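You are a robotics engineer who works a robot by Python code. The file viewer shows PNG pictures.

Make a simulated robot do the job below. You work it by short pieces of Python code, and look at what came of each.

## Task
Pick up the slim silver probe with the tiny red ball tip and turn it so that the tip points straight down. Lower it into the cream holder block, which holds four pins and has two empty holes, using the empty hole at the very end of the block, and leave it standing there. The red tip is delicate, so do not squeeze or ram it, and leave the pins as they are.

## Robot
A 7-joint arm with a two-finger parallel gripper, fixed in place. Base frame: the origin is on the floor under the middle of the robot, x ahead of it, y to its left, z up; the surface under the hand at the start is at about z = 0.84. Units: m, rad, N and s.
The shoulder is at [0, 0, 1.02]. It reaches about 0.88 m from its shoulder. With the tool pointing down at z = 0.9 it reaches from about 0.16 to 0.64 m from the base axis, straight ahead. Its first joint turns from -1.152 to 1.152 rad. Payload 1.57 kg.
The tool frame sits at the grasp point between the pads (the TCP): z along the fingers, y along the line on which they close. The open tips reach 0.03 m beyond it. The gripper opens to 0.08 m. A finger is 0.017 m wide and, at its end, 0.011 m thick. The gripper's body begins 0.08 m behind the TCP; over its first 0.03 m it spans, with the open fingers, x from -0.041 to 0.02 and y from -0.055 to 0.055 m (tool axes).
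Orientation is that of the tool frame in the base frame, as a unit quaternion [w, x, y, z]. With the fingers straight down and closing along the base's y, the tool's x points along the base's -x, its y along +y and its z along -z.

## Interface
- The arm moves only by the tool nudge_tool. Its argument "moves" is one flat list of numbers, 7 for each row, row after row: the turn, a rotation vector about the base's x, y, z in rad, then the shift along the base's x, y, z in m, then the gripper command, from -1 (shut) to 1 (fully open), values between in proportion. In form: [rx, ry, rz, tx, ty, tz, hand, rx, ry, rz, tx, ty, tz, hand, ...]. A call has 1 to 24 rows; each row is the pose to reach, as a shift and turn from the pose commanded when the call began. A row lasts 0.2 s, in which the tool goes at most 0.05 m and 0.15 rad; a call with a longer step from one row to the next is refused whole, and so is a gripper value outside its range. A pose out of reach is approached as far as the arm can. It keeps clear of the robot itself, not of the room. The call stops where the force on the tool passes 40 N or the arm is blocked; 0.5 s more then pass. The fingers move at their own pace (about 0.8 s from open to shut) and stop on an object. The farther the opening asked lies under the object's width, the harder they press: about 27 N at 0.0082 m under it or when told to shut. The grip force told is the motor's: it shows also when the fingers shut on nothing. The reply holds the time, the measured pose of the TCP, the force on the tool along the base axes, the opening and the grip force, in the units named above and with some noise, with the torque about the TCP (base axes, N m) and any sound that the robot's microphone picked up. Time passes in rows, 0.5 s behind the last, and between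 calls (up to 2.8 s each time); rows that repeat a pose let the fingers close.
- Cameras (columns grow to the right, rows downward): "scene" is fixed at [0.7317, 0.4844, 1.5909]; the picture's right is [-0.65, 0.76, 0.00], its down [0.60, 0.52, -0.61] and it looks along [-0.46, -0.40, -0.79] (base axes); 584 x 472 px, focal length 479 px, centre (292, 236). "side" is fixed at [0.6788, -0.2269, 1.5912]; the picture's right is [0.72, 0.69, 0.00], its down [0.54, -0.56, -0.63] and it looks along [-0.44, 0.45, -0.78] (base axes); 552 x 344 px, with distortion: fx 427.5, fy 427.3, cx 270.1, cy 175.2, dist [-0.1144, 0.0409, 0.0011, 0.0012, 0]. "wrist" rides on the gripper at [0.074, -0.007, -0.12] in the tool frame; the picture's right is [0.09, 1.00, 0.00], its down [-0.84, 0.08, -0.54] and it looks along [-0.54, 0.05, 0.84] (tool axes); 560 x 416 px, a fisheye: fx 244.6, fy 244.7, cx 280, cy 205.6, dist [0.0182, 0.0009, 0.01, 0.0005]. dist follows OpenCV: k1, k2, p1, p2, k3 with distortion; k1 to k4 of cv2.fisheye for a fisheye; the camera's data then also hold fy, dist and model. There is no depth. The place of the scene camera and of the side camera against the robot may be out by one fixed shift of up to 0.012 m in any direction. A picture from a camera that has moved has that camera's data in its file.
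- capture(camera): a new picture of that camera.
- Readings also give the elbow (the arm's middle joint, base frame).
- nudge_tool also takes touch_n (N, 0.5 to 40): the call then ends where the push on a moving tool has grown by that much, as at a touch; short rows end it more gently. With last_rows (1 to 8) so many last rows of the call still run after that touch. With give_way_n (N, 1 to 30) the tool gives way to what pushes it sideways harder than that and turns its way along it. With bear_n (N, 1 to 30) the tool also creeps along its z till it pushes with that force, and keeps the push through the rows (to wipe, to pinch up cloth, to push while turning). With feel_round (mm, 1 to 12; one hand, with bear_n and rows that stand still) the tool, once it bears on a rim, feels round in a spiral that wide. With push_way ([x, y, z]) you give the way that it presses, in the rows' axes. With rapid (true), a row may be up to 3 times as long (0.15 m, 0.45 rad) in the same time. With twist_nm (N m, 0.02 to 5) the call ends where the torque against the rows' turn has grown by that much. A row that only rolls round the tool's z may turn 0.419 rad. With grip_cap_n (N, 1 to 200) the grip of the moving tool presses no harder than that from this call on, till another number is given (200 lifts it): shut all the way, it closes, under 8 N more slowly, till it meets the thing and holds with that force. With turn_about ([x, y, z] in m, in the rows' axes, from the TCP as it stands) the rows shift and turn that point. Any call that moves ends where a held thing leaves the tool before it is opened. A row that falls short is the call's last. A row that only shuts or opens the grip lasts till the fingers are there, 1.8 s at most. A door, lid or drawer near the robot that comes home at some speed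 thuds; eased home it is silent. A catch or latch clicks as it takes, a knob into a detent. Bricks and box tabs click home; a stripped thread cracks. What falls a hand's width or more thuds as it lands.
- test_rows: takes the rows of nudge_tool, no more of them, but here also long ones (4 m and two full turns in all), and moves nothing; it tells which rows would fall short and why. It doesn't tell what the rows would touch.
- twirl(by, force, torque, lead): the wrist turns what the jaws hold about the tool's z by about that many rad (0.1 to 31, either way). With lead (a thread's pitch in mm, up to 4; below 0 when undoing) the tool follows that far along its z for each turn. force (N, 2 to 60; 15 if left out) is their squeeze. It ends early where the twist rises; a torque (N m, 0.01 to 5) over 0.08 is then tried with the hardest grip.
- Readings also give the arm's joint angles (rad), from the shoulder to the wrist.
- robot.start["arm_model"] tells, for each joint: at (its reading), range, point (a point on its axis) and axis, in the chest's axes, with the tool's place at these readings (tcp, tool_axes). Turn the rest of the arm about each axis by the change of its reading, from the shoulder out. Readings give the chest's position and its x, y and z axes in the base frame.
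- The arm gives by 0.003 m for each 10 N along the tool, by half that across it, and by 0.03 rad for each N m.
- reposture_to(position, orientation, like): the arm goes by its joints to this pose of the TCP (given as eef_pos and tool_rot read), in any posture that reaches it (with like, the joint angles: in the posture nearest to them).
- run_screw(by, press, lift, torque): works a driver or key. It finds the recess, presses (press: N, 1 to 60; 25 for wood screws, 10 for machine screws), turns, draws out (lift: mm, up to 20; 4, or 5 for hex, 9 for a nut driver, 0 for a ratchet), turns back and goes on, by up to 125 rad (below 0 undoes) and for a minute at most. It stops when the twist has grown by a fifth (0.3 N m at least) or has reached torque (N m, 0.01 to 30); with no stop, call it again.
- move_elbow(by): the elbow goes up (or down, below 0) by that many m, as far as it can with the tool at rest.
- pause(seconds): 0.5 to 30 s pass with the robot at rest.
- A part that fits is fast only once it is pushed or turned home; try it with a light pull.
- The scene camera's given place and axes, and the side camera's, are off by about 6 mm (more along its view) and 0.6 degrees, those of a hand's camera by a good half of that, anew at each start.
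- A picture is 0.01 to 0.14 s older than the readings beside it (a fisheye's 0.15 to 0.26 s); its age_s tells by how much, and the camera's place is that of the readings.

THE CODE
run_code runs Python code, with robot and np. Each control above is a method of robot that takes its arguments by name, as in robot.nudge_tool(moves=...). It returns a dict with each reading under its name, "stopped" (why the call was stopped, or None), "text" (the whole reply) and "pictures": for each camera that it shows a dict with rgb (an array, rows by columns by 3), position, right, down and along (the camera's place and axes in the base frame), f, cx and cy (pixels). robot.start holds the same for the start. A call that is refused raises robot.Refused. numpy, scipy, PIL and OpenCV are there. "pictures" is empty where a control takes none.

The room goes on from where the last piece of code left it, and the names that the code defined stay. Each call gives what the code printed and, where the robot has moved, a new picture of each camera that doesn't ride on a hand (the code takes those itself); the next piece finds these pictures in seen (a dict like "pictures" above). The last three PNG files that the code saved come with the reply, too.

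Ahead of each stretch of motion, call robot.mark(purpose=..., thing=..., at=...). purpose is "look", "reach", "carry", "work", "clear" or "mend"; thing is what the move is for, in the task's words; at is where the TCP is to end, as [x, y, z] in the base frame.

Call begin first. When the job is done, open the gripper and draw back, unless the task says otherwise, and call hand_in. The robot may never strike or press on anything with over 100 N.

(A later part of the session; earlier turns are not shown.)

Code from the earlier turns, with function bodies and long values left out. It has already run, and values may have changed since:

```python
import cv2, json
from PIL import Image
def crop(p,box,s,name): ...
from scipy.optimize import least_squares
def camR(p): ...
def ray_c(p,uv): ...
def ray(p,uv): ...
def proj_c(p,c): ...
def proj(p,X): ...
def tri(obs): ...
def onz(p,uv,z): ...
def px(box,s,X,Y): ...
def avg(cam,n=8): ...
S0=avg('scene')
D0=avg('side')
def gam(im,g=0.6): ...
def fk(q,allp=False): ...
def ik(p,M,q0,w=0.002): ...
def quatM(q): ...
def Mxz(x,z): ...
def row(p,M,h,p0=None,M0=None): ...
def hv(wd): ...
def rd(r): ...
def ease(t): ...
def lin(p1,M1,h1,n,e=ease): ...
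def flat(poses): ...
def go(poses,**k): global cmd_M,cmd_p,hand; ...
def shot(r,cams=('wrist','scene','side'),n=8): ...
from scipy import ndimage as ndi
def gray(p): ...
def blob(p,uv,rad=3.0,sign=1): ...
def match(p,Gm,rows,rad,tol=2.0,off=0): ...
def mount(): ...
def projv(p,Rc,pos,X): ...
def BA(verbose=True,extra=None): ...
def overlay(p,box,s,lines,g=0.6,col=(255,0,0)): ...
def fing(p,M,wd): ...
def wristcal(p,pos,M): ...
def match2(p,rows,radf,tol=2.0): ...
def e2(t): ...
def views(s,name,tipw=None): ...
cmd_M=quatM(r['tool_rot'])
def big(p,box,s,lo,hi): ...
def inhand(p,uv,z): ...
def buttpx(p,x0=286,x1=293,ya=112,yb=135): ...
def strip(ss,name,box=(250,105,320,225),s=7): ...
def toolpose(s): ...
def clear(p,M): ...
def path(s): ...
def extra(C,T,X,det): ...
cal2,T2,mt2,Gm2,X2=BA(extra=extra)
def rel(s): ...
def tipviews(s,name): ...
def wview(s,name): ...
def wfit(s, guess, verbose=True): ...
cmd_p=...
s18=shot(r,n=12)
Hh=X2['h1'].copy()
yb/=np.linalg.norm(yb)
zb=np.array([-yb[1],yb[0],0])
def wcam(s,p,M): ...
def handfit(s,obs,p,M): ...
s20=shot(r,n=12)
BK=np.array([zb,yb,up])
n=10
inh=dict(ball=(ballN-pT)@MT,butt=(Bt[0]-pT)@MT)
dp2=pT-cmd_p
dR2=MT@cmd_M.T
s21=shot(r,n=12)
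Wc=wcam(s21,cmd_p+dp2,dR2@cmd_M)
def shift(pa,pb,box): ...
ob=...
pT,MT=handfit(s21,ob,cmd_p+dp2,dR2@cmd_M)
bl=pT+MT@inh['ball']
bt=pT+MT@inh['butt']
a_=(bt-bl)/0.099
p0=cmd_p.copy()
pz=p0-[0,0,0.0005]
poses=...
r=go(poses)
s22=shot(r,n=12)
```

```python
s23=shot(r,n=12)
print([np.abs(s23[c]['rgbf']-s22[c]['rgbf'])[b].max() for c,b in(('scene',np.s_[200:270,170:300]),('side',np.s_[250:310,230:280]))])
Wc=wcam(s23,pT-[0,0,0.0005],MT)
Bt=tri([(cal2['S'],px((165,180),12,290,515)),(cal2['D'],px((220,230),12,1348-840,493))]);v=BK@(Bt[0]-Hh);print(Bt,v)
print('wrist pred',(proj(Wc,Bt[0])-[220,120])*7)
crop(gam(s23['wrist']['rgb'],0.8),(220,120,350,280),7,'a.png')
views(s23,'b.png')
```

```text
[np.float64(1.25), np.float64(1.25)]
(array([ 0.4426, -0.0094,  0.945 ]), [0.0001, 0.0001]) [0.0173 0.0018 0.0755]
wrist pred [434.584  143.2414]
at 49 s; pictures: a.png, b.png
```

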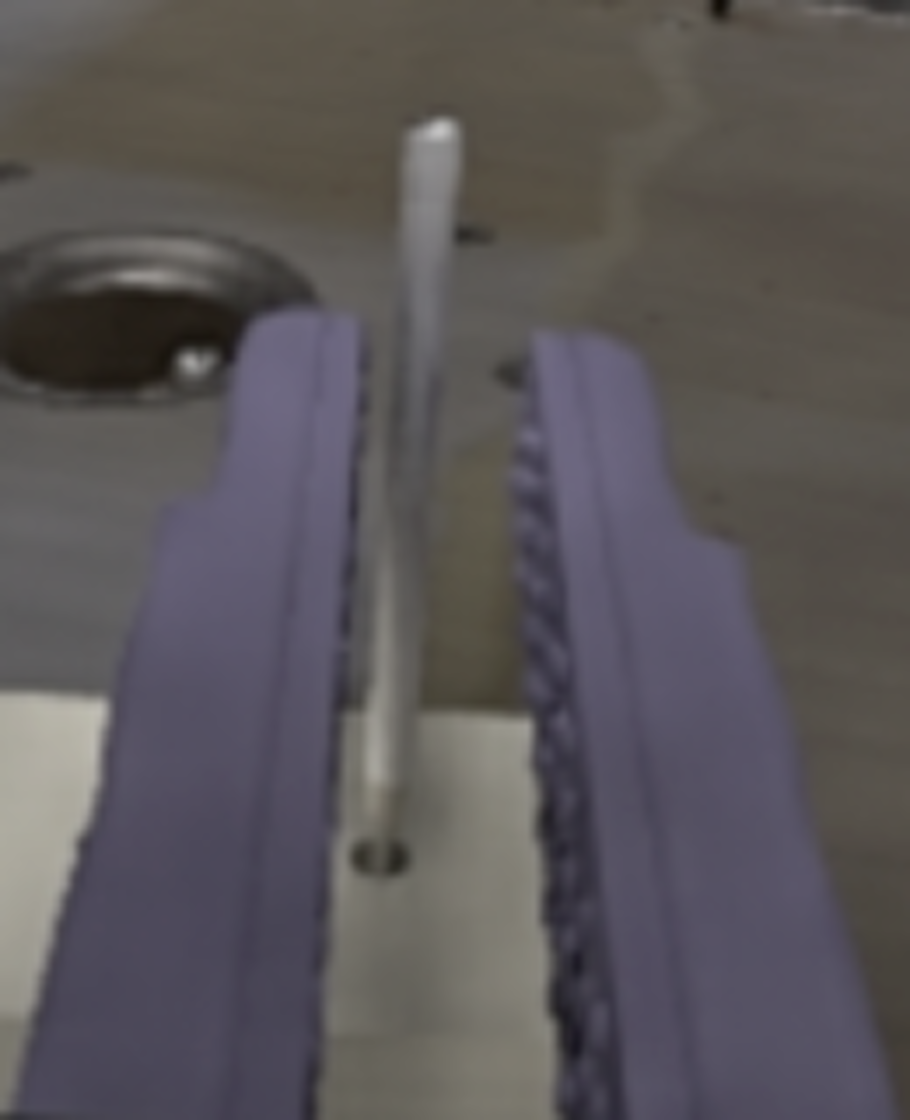

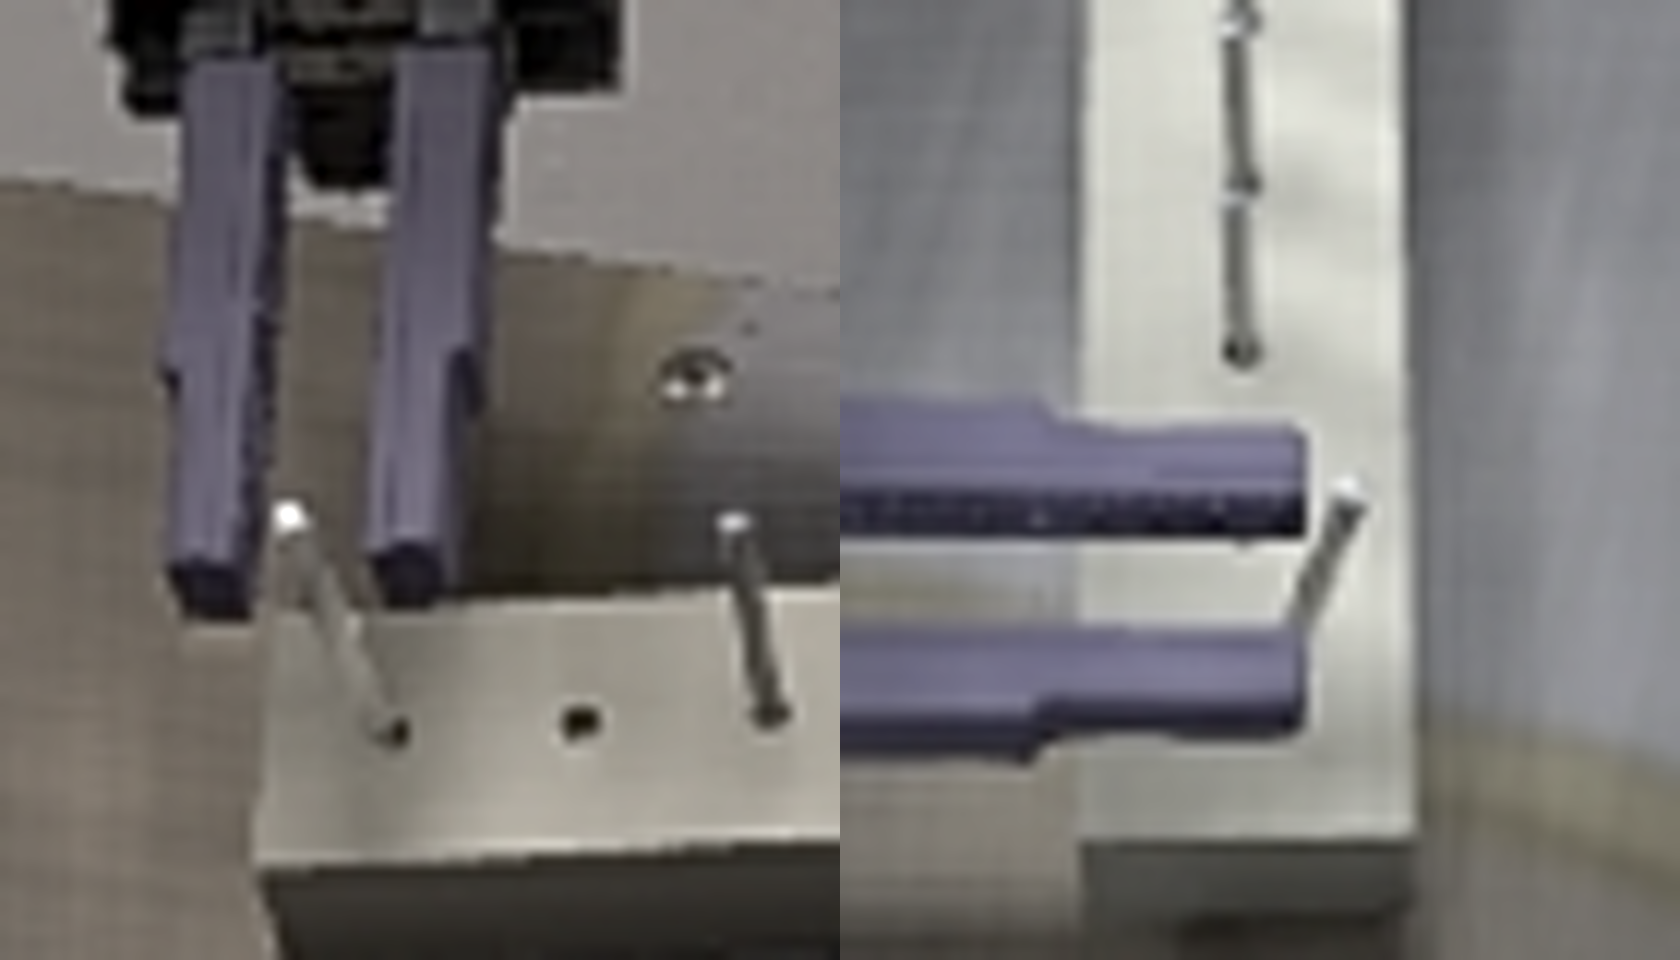

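```python
p0=cmd_p.copy();n=10;poses=[]
for i in range(1,n+1):
    e=ease(i/n);poses.append((p0-zb*0.075*e+np.array([0,0,0.05*e**2]),cmd_M,hv(0.018+0.062*min(1,i/9))))
print(robot.test_rows(moves=flat(poses))['text'],[np.round((X2['p3top']-p-dp2)@(dR2@M),3) for p,M,_ in poses[1::2]])
robot.mark(purpose='clear',thing='silver probe',at=[float(v) for v in poses[-1][0]])
r=go(poses)
print(r['text'])
s24=shot(r,n=12)
crop(gam(s24['wrist']['rgb'],0.8),(110,130,370,300),5,'a.png')
a=cv2.resize(gam(s24['scene']['rgb'],0.8)[195:270,175:300],None,fx=8,fy=8,interpolation=cv2.INTER_CUBIC)
b=cv2.resize(gam(S0['rgb'],0.8)[195:270,175:300],None,fx=8,fy=8,interpolation=cv2.INTER_CUBIC)
Image.fromarray(np.vstack([a,b])).save('b.png')
views(s24,'c.png')
```

```text
every row is in reach [array([-0.006, -0.064,  0.026]), array([-0.011, -0.063,  0.045]), array([-0.024, -0.063,  0.068]), array([-0.043, -0.062,  0.087]), array([-0.052, -0.062,  0.096])]
t 51.2 p [0.3664, -0.0874, 0.9717] q [-0.275, 0.673, 0.262, 0.635] F [0.8, -0.1, -0.4] T [0.03, -0.01, 0.01] w 0.08 0.1 J [0.857, 0.086, 1.101, 1.62, 1.494, 1.552, 0.372] stopped None
time_s: 51.2
eef_pos: [0.3664, -0.0874, 0.9717]
tool_rot: [-0.275, 0.673, 0.262, 0.635]
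ft_force: [0.8, -0.1, -0.4]
wrist_torque: [0.03, -0.01, 0.01]
gripper_width: 0.08
grasp_force: 0.1
joint angles: [0.857, 0.086, 1.101, 1.62, 1.494, 1.552, 0.372]
elbow: [0.1312, -0.1469, 1.248]
joints allow a turn about the tool's z of: [2.793, -3.491]
chest position: [-0.0001, -0.0007, 1.0199]
chest axes: [[1.0, 0.0, 0.0], [0.0, 1.0, 0.0], [0.0, 0.0, 1.0]]
at 51 s; pictures: scene, side, a.png, b.png, c.png
```

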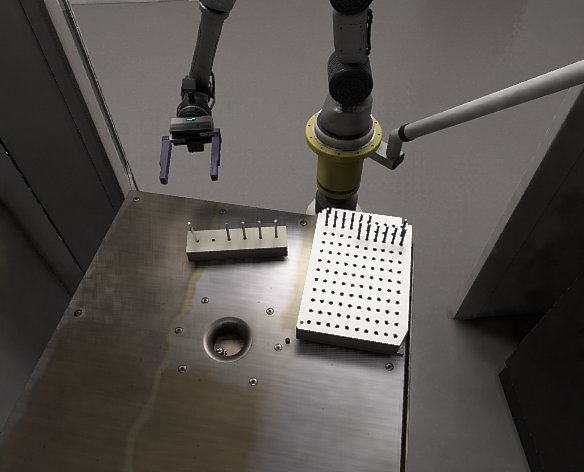

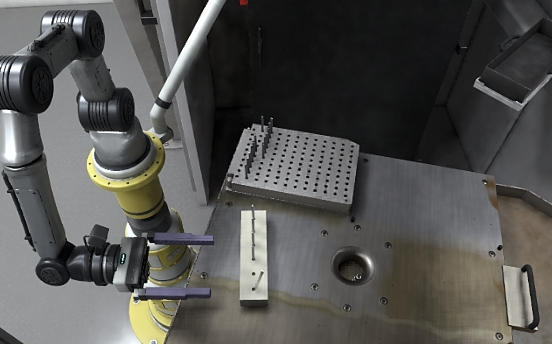

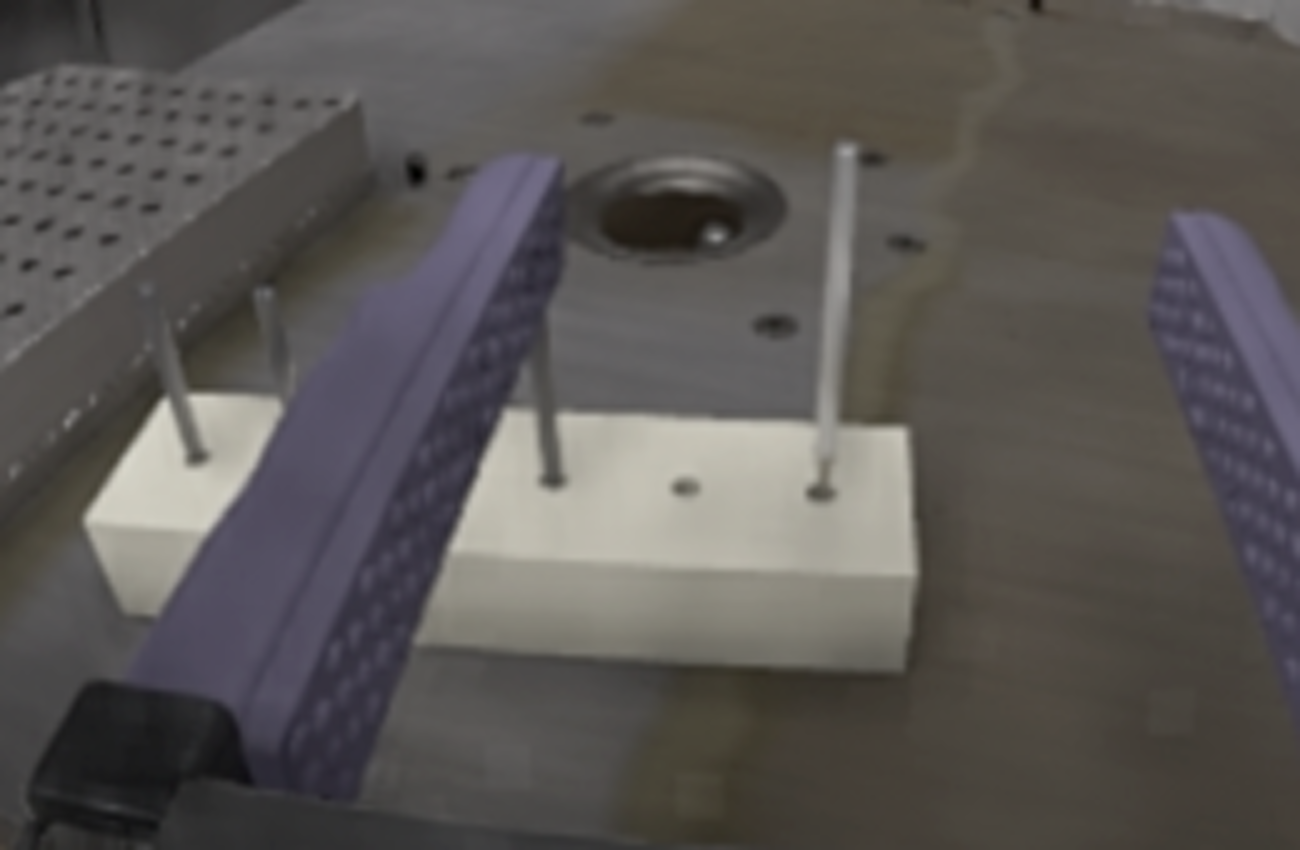

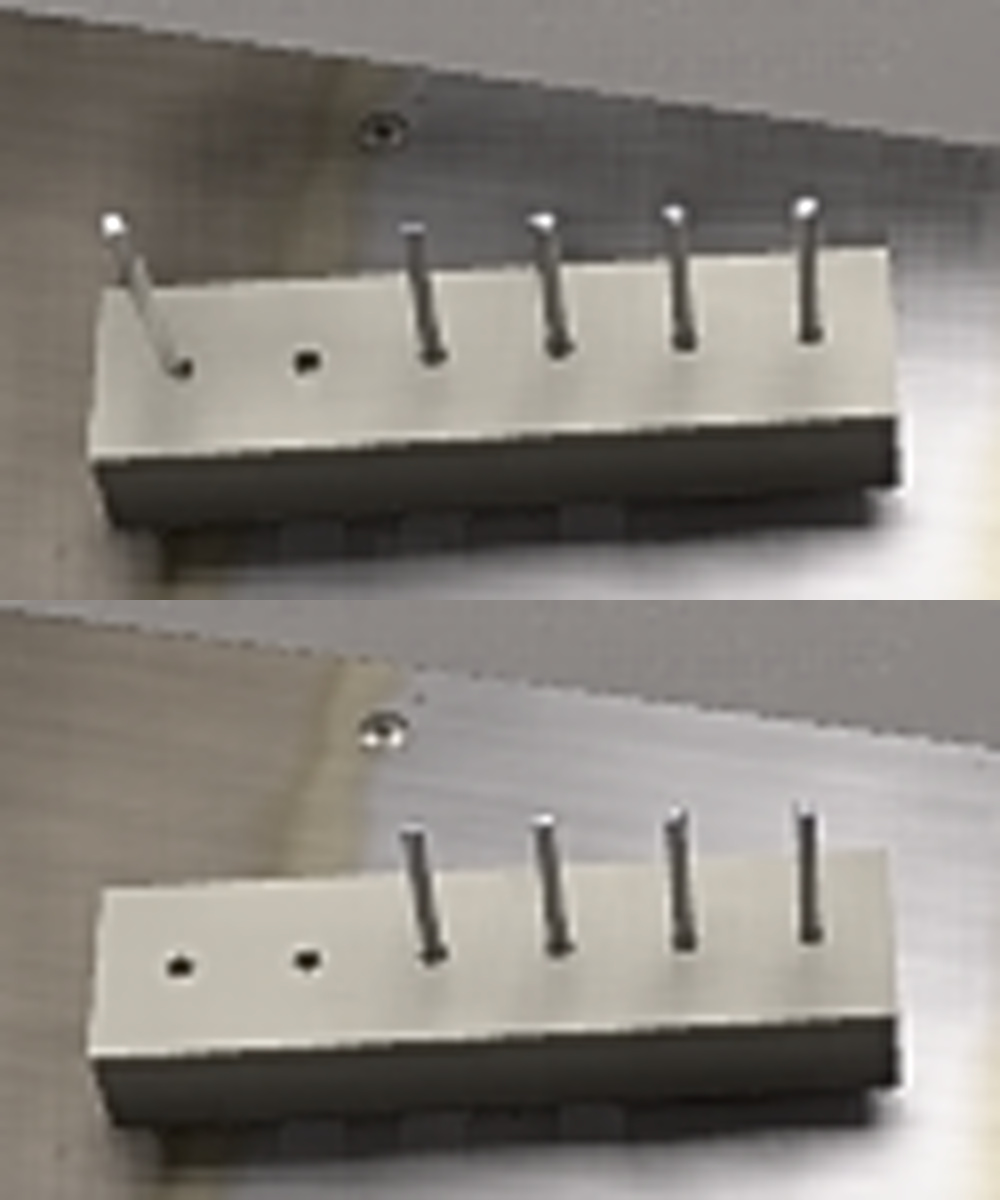

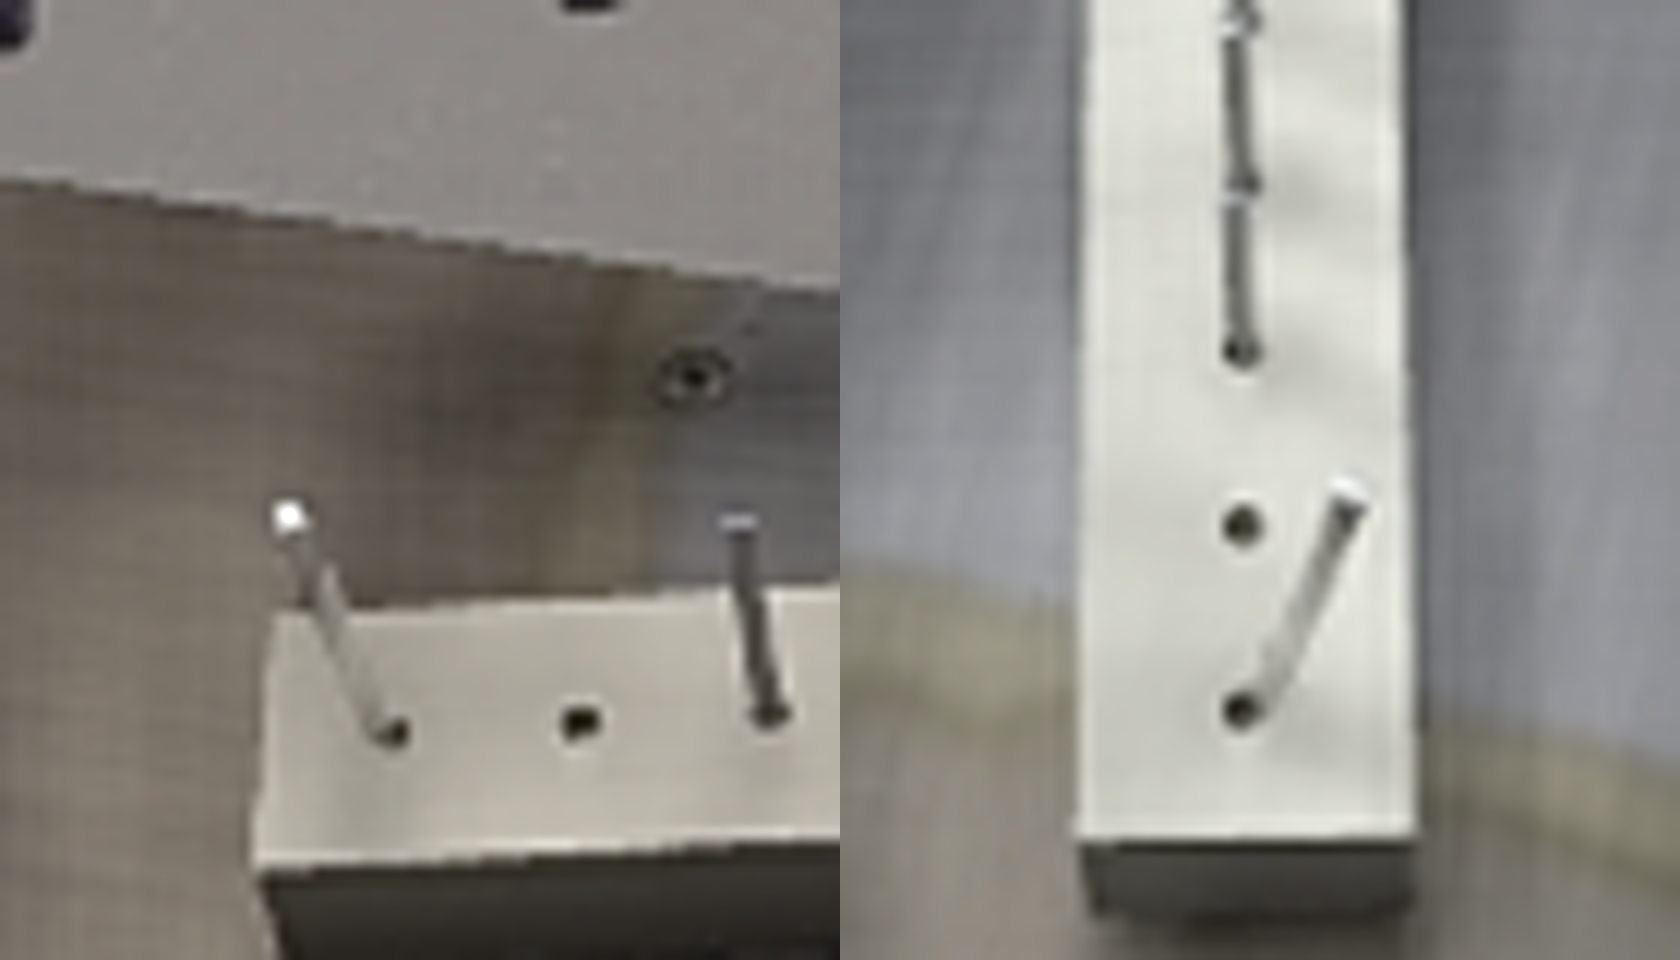

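Request:
hand_in()

```text
Handed in.
```

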